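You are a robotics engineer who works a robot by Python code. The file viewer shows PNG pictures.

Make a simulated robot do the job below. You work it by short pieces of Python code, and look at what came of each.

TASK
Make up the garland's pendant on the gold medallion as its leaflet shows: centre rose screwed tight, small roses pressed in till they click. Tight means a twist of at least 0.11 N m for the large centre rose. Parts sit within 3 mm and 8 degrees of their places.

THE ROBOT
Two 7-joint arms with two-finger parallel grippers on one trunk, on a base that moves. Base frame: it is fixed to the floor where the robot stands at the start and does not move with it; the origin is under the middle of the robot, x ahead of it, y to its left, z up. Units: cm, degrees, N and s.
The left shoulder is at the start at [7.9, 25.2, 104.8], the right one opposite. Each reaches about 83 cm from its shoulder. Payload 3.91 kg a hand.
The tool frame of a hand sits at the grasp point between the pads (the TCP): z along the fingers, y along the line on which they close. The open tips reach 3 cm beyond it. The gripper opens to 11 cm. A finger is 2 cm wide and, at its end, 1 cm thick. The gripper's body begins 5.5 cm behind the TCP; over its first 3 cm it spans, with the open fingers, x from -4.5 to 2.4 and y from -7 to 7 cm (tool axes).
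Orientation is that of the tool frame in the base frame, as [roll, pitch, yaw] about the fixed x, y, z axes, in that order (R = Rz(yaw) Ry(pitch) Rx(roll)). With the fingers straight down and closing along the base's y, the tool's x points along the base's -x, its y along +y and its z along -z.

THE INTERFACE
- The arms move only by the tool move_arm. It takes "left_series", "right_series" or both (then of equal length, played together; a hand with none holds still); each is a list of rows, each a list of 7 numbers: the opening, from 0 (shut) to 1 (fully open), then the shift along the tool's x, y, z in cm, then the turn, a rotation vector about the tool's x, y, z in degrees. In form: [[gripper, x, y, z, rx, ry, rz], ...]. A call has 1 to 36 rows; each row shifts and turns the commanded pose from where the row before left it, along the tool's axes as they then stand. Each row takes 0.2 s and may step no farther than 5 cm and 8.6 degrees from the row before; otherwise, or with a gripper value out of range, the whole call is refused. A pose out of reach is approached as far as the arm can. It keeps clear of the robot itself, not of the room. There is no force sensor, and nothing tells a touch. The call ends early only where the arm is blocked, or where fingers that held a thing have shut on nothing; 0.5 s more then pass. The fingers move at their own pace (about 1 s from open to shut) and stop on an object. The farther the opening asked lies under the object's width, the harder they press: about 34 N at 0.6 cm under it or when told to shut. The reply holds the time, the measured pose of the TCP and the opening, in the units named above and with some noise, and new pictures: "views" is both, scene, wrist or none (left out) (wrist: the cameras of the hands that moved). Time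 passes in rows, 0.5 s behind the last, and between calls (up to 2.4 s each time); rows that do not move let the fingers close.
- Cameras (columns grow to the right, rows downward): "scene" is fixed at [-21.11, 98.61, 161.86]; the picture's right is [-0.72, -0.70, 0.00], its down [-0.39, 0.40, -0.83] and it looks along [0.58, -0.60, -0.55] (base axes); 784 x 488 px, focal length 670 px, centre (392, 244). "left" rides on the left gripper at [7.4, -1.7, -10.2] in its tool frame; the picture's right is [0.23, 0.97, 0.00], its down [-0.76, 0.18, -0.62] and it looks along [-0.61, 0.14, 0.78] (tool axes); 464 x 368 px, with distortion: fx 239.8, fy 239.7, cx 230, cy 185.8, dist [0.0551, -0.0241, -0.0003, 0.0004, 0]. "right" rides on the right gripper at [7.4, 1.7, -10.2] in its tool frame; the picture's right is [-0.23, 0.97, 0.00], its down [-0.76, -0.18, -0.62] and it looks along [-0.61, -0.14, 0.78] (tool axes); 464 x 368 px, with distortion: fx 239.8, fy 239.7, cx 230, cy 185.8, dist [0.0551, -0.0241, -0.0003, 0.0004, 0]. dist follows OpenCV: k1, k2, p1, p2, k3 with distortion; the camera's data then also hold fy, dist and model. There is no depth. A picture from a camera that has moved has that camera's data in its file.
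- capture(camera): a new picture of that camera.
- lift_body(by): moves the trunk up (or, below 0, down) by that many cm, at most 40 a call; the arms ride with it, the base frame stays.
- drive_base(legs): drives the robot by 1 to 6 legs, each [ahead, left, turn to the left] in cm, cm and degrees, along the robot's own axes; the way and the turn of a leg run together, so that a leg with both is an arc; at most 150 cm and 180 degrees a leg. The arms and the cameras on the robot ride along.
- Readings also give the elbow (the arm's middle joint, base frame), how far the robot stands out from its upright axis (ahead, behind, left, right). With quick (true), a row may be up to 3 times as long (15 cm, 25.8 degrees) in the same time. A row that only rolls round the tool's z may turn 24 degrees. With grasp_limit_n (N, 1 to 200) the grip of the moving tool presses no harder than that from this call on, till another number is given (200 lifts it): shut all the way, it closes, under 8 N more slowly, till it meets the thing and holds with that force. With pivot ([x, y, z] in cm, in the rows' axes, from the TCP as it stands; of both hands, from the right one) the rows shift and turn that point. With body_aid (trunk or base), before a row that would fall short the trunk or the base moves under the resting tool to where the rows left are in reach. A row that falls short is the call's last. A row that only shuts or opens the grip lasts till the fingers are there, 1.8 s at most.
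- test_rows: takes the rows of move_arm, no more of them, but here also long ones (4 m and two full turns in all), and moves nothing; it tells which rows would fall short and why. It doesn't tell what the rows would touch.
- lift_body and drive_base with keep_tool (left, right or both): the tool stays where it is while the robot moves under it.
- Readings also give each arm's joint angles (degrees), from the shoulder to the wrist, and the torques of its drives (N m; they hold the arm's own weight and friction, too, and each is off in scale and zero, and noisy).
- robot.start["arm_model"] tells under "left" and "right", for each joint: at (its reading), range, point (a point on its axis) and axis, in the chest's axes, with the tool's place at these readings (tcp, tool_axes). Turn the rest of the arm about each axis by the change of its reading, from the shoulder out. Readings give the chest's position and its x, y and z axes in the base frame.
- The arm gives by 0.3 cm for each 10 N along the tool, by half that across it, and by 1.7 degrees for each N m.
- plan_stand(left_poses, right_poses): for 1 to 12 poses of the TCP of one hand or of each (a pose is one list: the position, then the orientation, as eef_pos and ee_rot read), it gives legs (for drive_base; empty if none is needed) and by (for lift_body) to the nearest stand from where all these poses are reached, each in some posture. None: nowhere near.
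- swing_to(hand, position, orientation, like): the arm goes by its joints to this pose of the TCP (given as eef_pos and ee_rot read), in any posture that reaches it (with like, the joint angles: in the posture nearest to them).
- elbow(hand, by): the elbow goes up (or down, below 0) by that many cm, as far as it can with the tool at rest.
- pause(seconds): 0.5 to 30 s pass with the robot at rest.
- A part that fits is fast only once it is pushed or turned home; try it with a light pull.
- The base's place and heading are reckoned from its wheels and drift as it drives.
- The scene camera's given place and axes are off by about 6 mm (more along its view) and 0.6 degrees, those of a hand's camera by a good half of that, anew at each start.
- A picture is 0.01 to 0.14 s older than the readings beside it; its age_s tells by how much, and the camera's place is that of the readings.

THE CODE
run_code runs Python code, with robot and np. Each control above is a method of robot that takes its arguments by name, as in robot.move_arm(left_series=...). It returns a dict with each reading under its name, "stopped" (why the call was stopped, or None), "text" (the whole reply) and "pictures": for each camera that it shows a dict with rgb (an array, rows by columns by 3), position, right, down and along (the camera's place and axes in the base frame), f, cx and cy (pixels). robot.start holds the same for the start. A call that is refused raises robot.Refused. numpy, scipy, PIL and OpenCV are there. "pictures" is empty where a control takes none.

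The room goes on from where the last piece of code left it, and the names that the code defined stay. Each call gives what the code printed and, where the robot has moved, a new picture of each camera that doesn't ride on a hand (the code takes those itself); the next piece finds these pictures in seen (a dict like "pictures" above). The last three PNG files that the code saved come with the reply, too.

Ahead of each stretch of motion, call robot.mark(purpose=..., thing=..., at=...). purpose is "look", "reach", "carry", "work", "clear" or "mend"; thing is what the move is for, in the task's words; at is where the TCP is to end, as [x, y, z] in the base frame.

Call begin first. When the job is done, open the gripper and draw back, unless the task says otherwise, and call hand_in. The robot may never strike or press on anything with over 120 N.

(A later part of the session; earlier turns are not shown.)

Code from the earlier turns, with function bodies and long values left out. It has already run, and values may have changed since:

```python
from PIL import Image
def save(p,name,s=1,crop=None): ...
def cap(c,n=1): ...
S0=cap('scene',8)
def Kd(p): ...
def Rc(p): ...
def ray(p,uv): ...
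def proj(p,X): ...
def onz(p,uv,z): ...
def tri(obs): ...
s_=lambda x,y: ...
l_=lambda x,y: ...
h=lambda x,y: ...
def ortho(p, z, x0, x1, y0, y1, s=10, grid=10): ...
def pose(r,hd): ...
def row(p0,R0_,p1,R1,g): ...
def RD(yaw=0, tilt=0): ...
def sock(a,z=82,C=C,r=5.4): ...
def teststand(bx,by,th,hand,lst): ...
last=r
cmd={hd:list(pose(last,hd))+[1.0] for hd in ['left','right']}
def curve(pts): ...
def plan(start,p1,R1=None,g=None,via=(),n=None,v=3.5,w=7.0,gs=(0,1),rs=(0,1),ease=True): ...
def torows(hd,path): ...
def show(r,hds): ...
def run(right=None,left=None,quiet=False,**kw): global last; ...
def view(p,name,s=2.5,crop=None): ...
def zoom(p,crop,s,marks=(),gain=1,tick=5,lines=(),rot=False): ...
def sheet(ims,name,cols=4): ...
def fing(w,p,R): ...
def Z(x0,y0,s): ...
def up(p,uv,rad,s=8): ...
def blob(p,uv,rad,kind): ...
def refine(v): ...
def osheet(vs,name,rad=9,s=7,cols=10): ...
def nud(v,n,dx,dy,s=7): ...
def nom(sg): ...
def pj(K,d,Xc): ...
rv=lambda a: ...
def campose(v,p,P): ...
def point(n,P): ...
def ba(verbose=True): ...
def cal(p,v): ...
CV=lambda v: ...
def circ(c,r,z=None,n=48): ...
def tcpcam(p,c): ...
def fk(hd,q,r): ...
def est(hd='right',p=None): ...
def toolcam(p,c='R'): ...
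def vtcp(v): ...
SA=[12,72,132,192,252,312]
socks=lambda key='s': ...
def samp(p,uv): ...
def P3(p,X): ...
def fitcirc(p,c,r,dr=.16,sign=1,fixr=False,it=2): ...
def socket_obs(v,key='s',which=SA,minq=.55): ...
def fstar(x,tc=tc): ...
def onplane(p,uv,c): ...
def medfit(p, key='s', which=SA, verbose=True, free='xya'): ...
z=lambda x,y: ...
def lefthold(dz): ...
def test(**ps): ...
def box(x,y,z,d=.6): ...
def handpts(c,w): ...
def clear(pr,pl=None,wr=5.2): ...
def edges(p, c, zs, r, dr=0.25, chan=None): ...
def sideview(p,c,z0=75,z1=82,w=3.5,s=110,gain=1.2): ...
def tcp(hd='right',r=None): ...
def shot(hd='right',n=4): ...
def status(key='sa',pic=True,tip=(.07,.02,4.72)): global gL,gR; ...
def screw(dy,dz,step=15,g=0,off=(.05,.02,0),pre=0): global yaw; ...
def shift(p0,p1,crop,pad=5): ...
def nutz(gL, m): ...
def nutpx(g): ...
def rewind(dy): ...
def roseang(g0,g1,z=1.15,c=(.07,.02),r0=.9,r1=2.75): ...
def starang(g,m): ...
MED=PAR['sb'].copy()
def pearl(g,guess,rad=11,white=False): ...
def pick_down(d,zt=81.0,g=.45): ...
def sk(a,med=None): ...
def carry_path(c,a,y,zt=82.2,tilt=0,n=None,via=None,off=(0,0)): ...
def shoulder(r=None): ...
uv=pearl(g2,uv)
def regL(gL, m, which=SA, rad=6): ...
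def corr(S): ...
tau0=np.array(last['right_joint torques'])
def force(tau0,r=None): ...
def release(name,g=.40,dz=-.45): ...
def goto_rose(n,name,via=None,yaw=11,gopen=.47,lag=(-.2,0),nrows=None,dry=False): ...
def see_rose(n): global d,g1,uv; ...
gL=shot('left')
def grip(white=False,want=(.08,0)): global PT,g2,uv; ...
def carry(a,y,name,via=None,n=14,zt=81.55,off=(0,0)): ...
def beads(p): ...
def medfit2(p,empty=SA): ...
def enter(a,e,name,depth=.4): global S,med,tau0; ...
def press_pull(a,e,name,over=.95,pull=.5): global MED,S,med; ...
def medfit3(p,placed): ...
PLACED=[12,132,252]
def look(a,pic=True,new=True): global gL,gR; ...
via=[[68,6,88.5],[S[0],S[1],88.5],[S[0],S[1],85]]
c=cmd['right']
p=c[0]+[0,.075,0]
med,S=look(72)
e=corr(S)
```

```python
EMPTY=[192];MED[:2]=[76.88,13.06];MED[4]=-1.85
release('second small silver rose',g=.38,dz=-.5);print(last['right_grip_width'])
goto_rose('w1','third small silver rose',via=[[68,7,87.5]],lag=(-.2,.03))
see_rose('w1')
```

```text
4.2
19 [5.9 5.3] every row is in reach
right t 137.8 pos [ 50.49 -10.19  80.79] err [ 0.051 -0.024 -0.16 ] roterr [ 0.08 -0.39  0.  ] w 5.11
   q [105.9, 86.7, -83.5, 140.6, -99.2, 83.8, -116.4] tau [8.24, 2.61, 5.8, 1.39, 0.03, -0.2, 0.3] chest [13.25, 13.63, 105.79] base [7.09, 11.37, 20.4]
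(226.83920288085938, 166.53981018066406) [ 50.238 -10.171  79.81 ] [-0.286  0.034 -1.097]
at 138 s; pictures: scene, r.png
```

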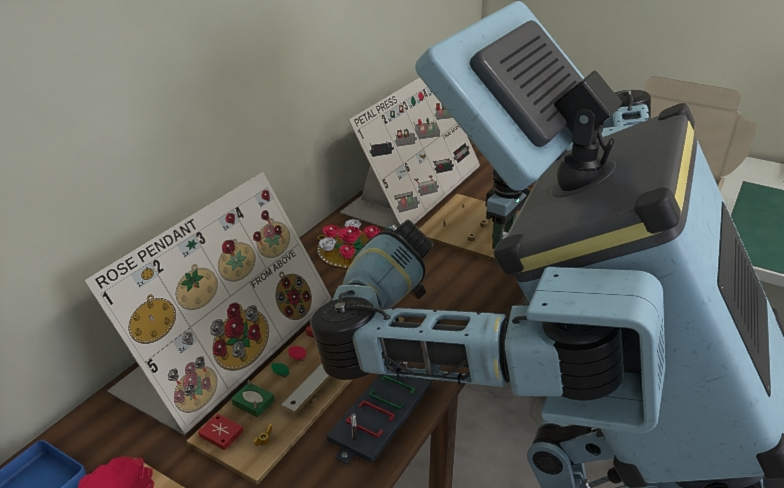

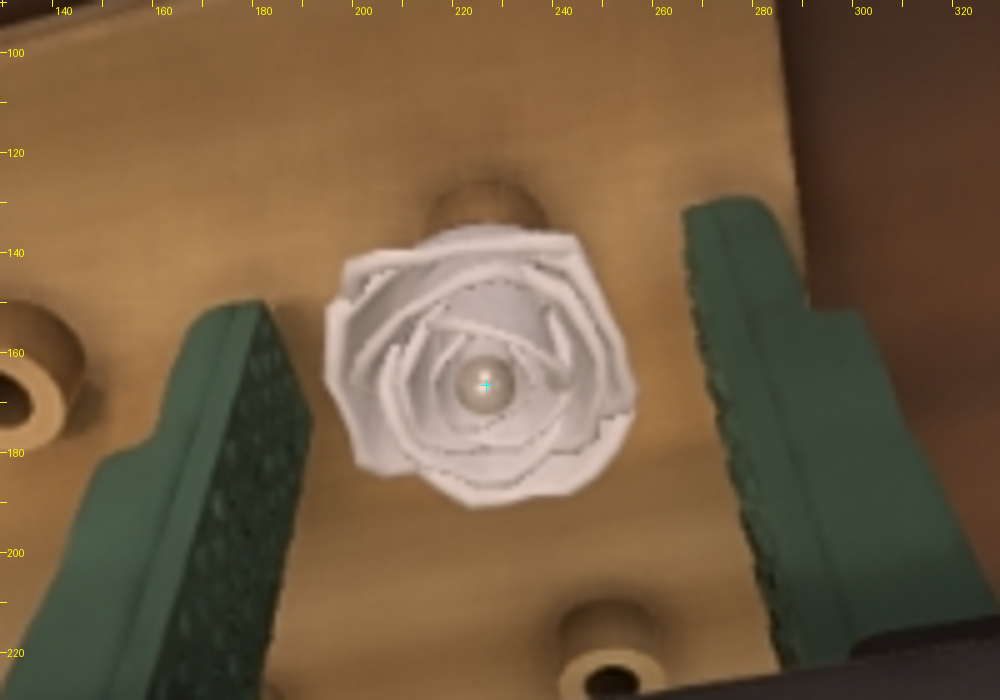

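```python
grip(white=True)
S=sk(192)
via=[[68,3,87.5],[S[0],S[1],87.5],[S[0],S[1],84.5]]
print(clear([[S+[0,0,3.4],RD(11),.38]],None,0).ravel())
carry(192,11,'third small silver rose',via=via,n=15)
med,S=look(192);e=corr(S)
print(edges(gL,S,[77.6,77.8],.3,.28),edges(gL,S,[75.9,76.2],.9,.3)[0])
zoom(gR,(195,105,260,160),10,lines=[proj(gR,circ(S,.34)),proj(gR,circ(S,.89)),proj(gR,circ(S-[0,0,1.05],.89))],gain=1.6).save('r2.png')
```

```text
w 3.41 pearl (226.78103637695312, 171.91860961914062) in tool [-0.016  0.013  0.998]
[2.3 5.3]
[3.4 5.2] every row is in reach
right t 142.4 pos [71.46 12.04 81.68] err [-0.025 -0.054  0.13 ] roterr [ 0.06 -0.29  0.1 ] w 3.41
   q [115.1, 34.5, -84.3, 80.9, -96.9, 89.9, -124.7] tau [21.48, -0.06, 7.73, 1.2, -0.09, -0.18, 0.18] chest [13.32, 13.63, 105.81] base [7.09, 11.37, 20.4]
med [77.042 13.058 76.544  5.481 -1.836] | medallion [77.046 13.058 76.532 -1.826] beads 17 sockets [] res 0.11
tcp [71.535 12.095 81.683] lag [0.05  0.001 0.133] socket [71.647 12.091 76.544] in tool [-0.087 -0.029  5.14 ]
to go [ 0.081 -0.026 -0.892]
(array([[77.6  , -0.014,  0.305],
       [77.8  , -0.023,  0.295]]), array([0.408, 0.913, 0.   ])) [[75.9  -0.02  0.89]
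 [76.2   0.01  0.9 ]]
at 142 s; pictures: scene, r.png, l.png, r2.png
```

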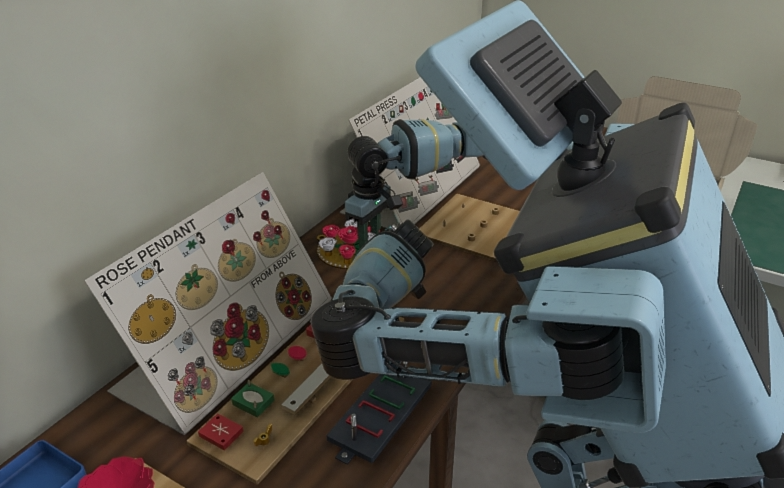

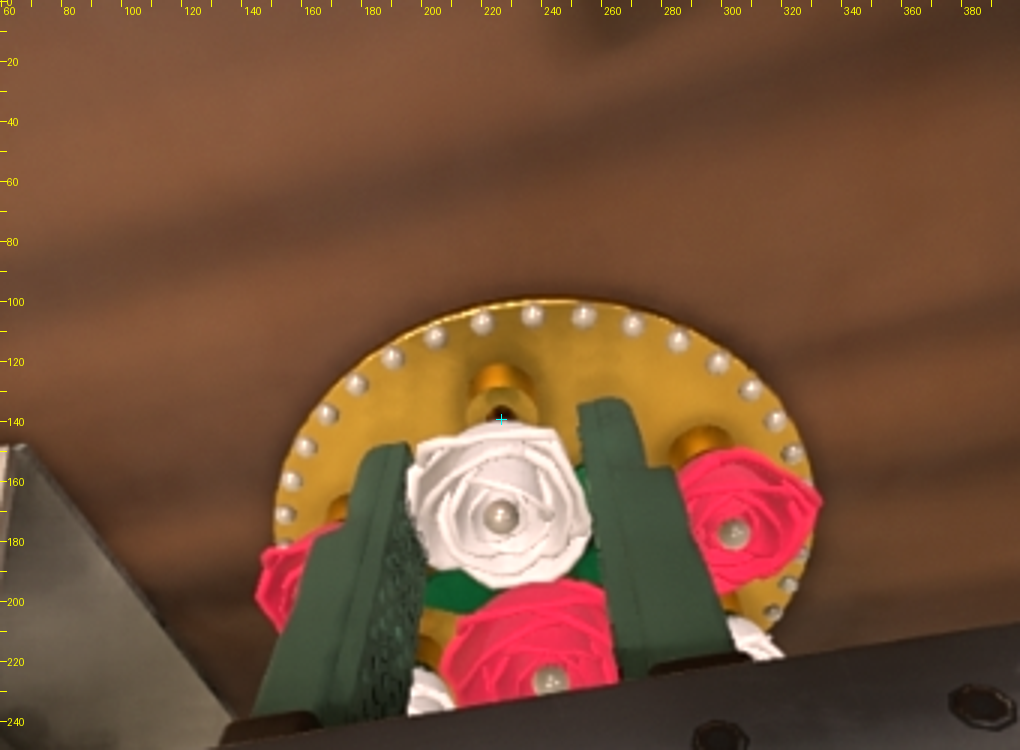

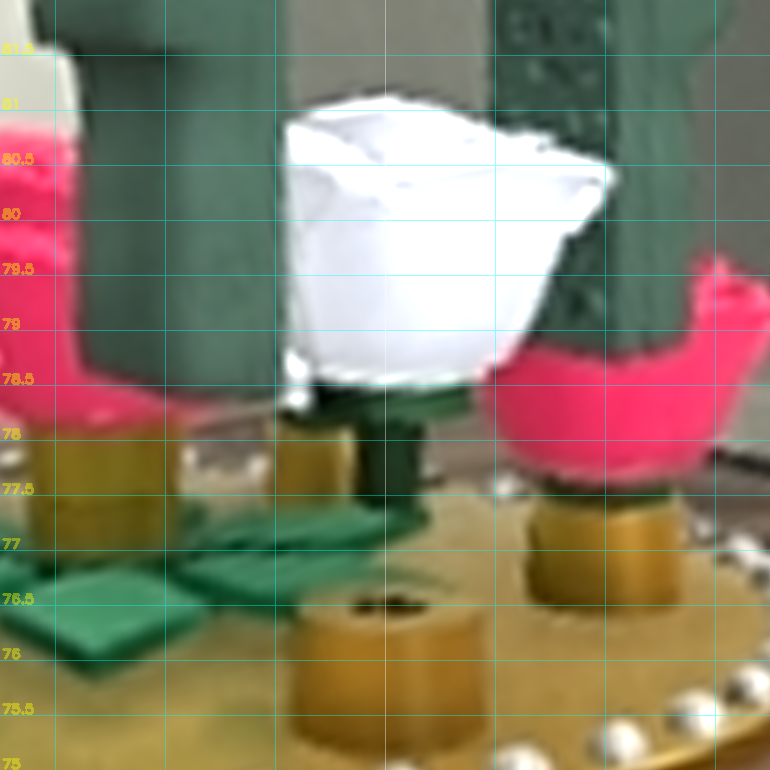

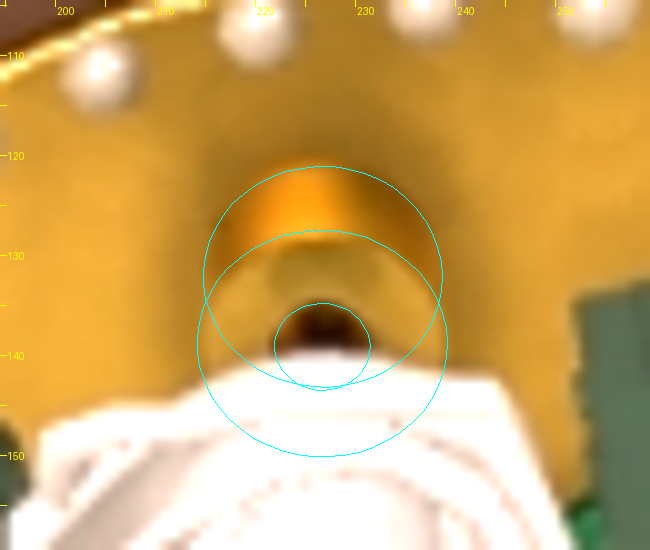

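```python
PT=onz(toolcam(gR),uv,1.04);e=corr(S);MED[[0,1,4]]=med[[0,1,4]];e[:2]*=.8
e=enter(192,e,'third small silver rose')
if e[2]>.25 and np.abs(e[:2]).max()<.1: press_pull(192,e,'third small silver rose',pull=.55)
```

```text
to go [ 0.051 -0.024 -0.85 ]
right t 143.6 pos [71.61 11.89 80.38] err [ 0.084 -0.185  0.08 ] roterr [ 0.17 -0.37  0.1 ] w 3.41
   q [113.9, 34.5, -84.7, 80.6, -97.7, 88.6, -124.9] tau [20.01, 0.93, 7.23, 1.77, 0.2, 0.0, 0.22] chest [13.33, 13.63, 105.81] base [7.09, 11.37, 20.4]
med [77.014 13.031 76.505  5.481 -1.949] | medallion [77.018 13.03  76.494 -1.942] beads 18 sockets [] res 0.13
tcp [71.566 12.002 80.334] lag [ 0.041 -0.072  0.034] socket [71.617 12.074 76.505] in tool [-0.041  0.057  3.83 ]
to go [-0.017  0.049  0.46 ]
pearl (226.7893829345703, 171.94546508789062) force [-1.8 -0.8 -1.2]
med [76.837 13.032 76.625  5.481 -1.8  ] | medallion [76.841 13.031 76.613 -1.796] beads 19 sockets [] res 0.09
tcp [71.428 12.031 79.964] lag [-0.098 -0.043  1.033] socket [71.442 12.061 76.625] in tool [0.005 0.039 3.339]
to go [-0.063  0.025  0.95 ]
PRESS pearl (226.8523712158203, 171.91014099121094) force [  3.    2.1 -16.8]
med [76.785 13.016 76.955  5.481 -2.044] | medallion [76.787 13.017 76.946 -2.028] beads 19 sockets [] res 0.26
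tcp [71.452 12.017 80.327] lag [-0.073 -0.058 -0.103] socket [71.386 12.069 76.955] in tool [0.056 0.062 3.372]
to go [-0.11   0.036  0.918]
PULL force [0.  0.1 2. ]
socket moved (array([-0.8,  5. ]), 0.9040511250495911) rose moved (array([-0.8,  5. ]), 0.9944064021110535) table (array([-1.,  5.]), 0.942413866519928)
at 146 s; pictures: scene, l.png, r.png
```

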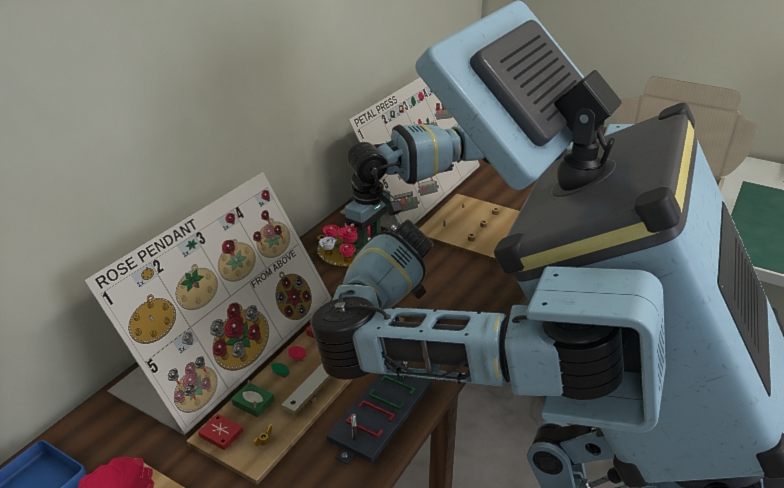

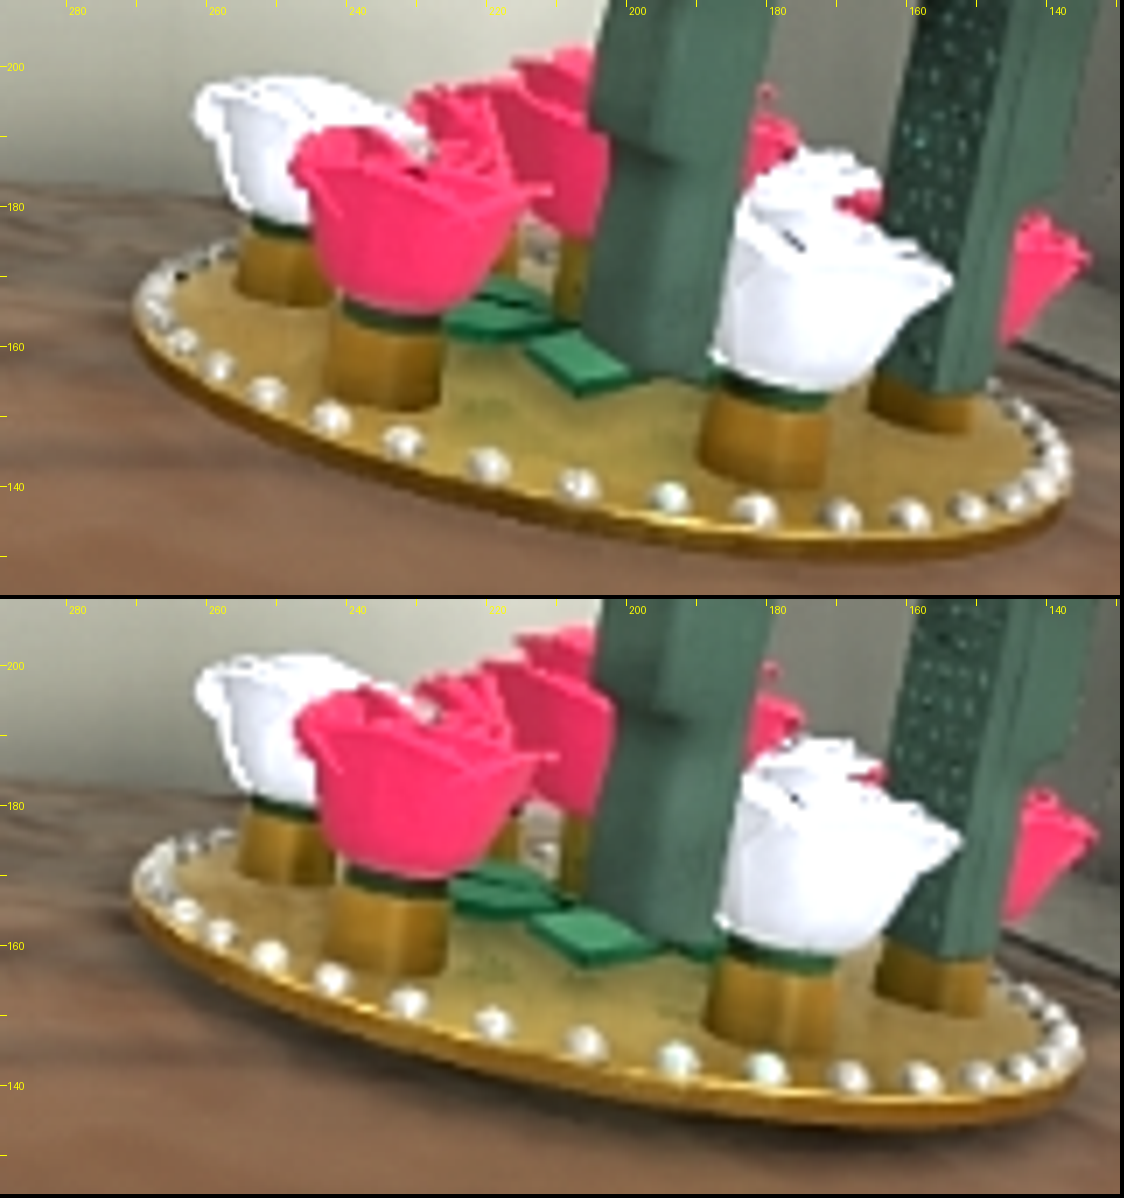

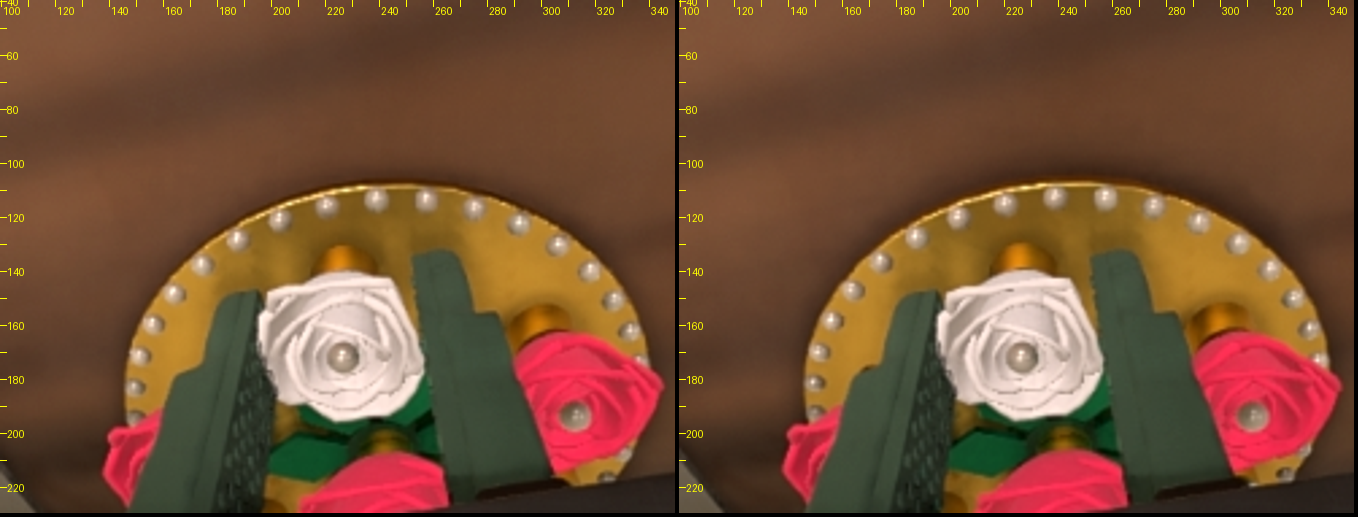

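```python
EMPTY=[]
release('third small silver rose',g=.38,dz=-.5)
c=cmd['right'];l=cmd['left']
up1=[[c[0]+[0,0,dz],c[1],c[2]] for dz in(.7,2.2,4.6)]
pa=up1+plan(up1[-1],[68.5,8.5,96],RD(20),1.0,via=[c[0]+[0,0,10]],n=6,ease=False,gs=(.15,1))
pl_=plan(l,[54,23,86],RD(-19,36),1.0,n=8)
cl=clear(pa,pl_,0);print(cl,test(right=pa,left=pl_));assert cl.min()>1.8
robot.mark(purpose='clear',thing='finished pendant',at=[68.5,8.5,96])
run(right=pa,left=pl_)
gR=shot('right',8);gL=shot('left',8);med=medfit3(gR,PLACED);print(med,'star',starang(gR,med[[0,1,4]]))
mk=[proj(gR,sk(a,med)+[0,0,2.32]) for a in SA]+[proj(gR,med[:3]+[0,0,3.68])]+[proj(gR,med[:3]+[4.27*np.cos(np.radians(a+30+med[4])),4.27*np.sin(np.radians(a+30+med[4])),-.57]) for a in SA]
uc=proj(gR,med[:3]);zoom(gR,(uc[0]-80,uc[1]-75,uc[0]+80,uc[1]+70),7,mk,tick=0,gain=1.15,rot=True).save('r.png')
uc=proj(gL,med[:3]);zoom(gL,(uc[0]-65,uc[1]-35,uc[0]+65,uc[1]+45),8,tick=0,gain=1.1,rot=True).save('l.png')
```

```text
[[ 2.9  4.1  6.   7.7  9.3 10.9 12.3 13.6 13. ]
 [ 5.2  5.3  5.5  5.8  6.2  6.9  7.7  8.1  8.9]] every row is in reach
right t 148.8 pos [68.61  8.42 96.  ] err [ 0.11 -0.08  0.  ] roterr [ 0.14 -0.38 -0.1 ] w 10.95
   q [127.2, 41.0, -78.6, 90.2, -87.0, 103.9, -129.8] tau [19.56, -1.14, 7.67, 0.19, 0.01, -0.03, 0.13] chest [13.18, 13.57, 105.88] base [7.09, 11.36, 20.4]
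left t 148.8 pos [53.95 23.03 86.15] err [-0.05  0.03  0.15] roterr [ 0.08 -0.03  0.06] w 11.0
   q [116.9, 18.0, -89.8, 115.9, 52.3, -73.1, 63.2] tau [13.18, -0.89, 12.15, 0.0, -0.62, 0.24, -0.23] chest [13.18, 13.57, 105.88] base [7.09, 11.36, 20.4]
medallion [76.836 13.072 76.573 -1.555] beads 18 sockets [] res 0.08
[76.829 13.069 76.601 -1.541] [ 0.2  0.7 -0.3 -0.4  0.  -0.3  0.  -0.3  0.1  0.1  0.1 -0.   0.   0.2 -0.  -0.2  0.  -0.  -0.1 -0.1 -0.2 -0.1 -0.1  0.  -0.   0.1  0.1 -0.3  0.   0.  -0.1
  0.   0.2  0.2 -0.   0.1 -0.2 -0.   0.1  0.2  0.1  0.1 -0.3  0.2]
[76.829 13.069 76.601  5.481 -1.541] star 1.0
at 149 s; pictures: scene, r.png, l.png
```

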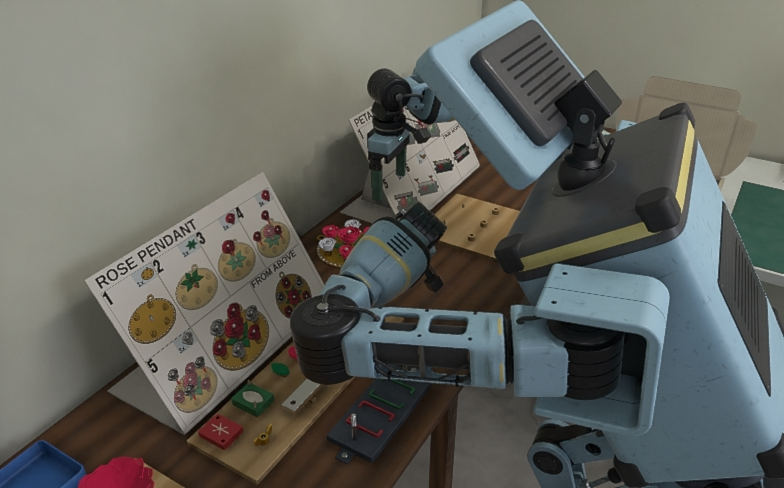

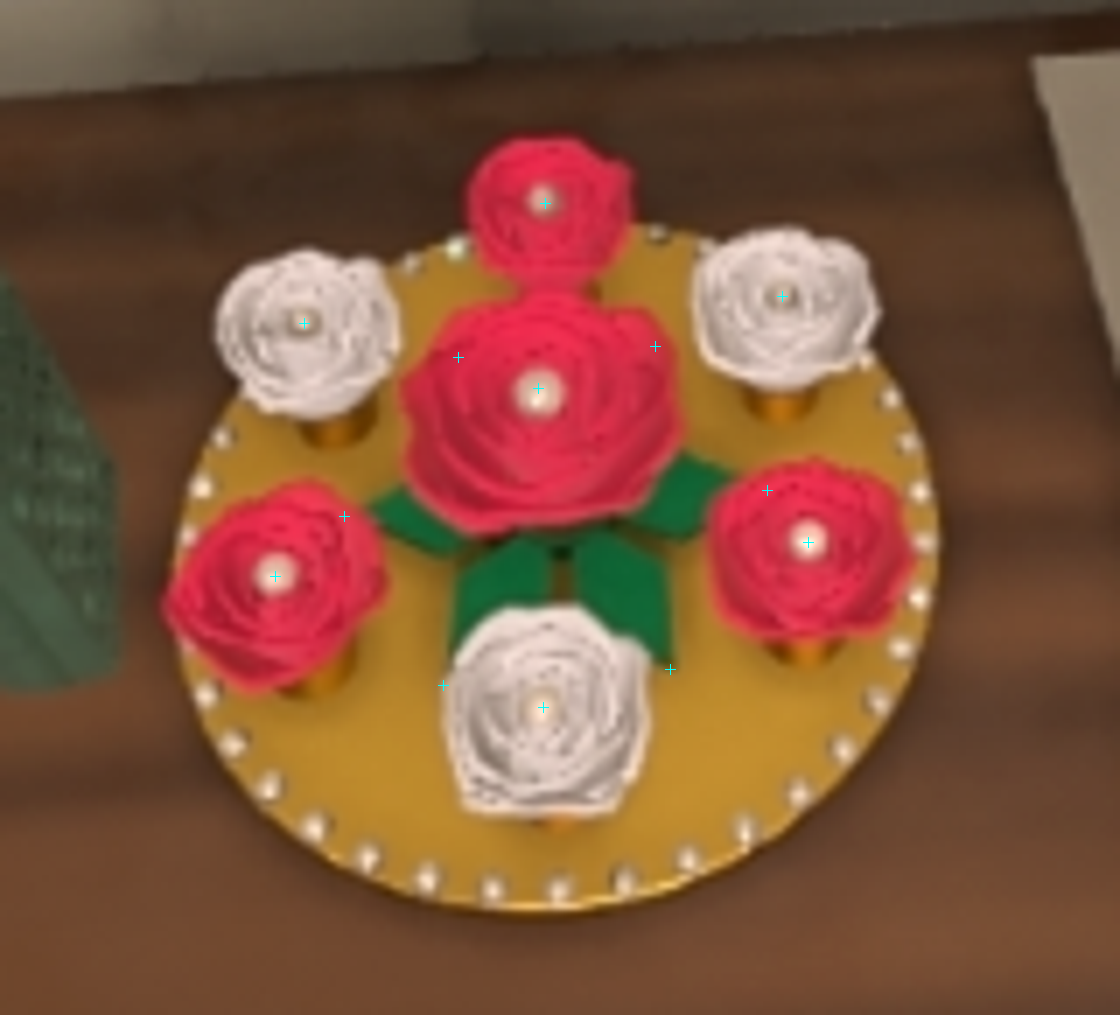

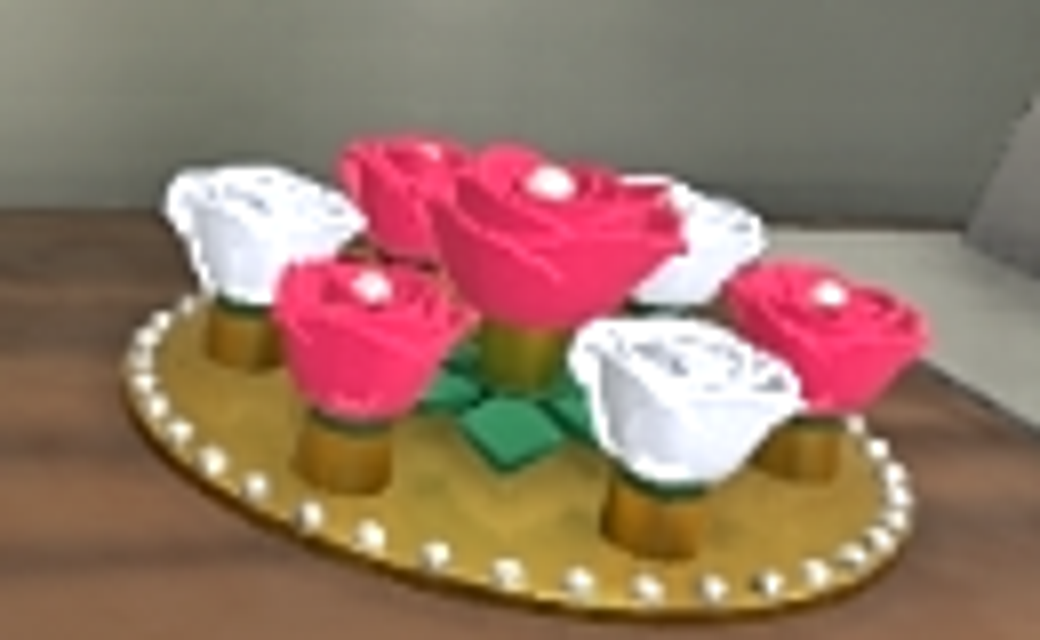

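```python
g9=CV('R9');a=ortho(g9,80.1,76.81-3.5,76.81+3.5,13.40-3.5,13.40+3.5,80,0);b=ortho(gR,80.1,med[0]-3.5,med[0]+3.5,med[1]-3.5,med[1]+3.5,80,0)
sheet([Image.fromarray(a),Image.fromarray(b)],'r.png')
S9=cap('scene',6);df=np.abs(S9['rgb'].astype(int)-S0['rgb'].astype(int)).max(-1)
save(np.clip(df*4,0,255).astype(np.uint8),'s.png',1.5)
```

```text
at 149 s; pictures: r.png, s.png
```

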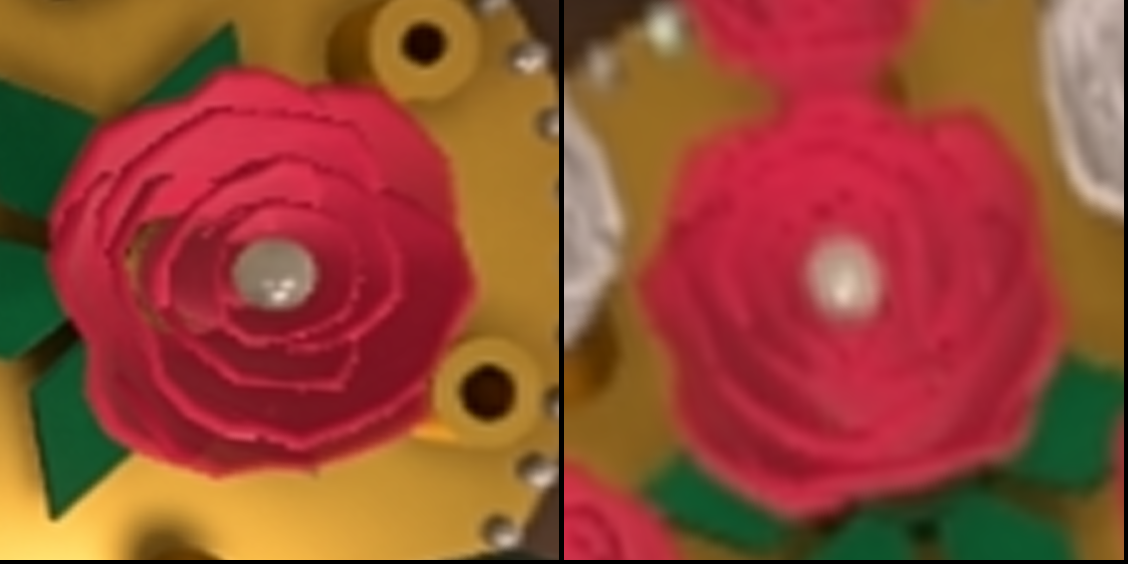

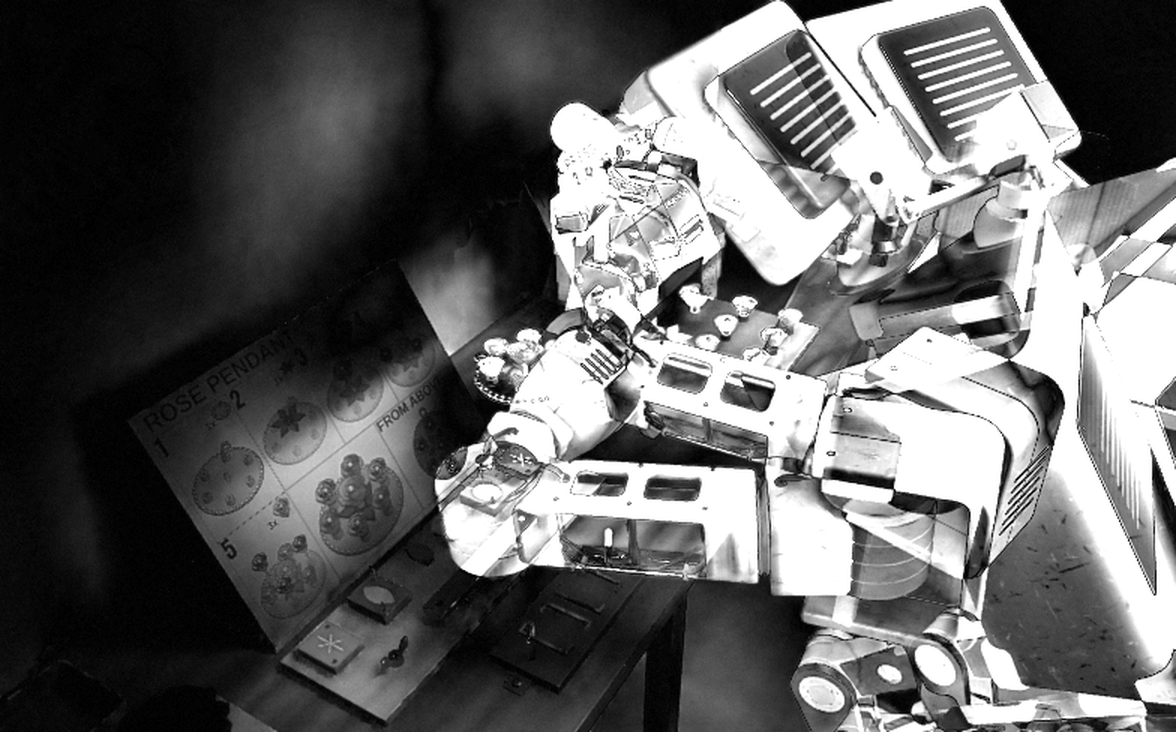

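Request:
hand_in()

```text
Handed in.
```

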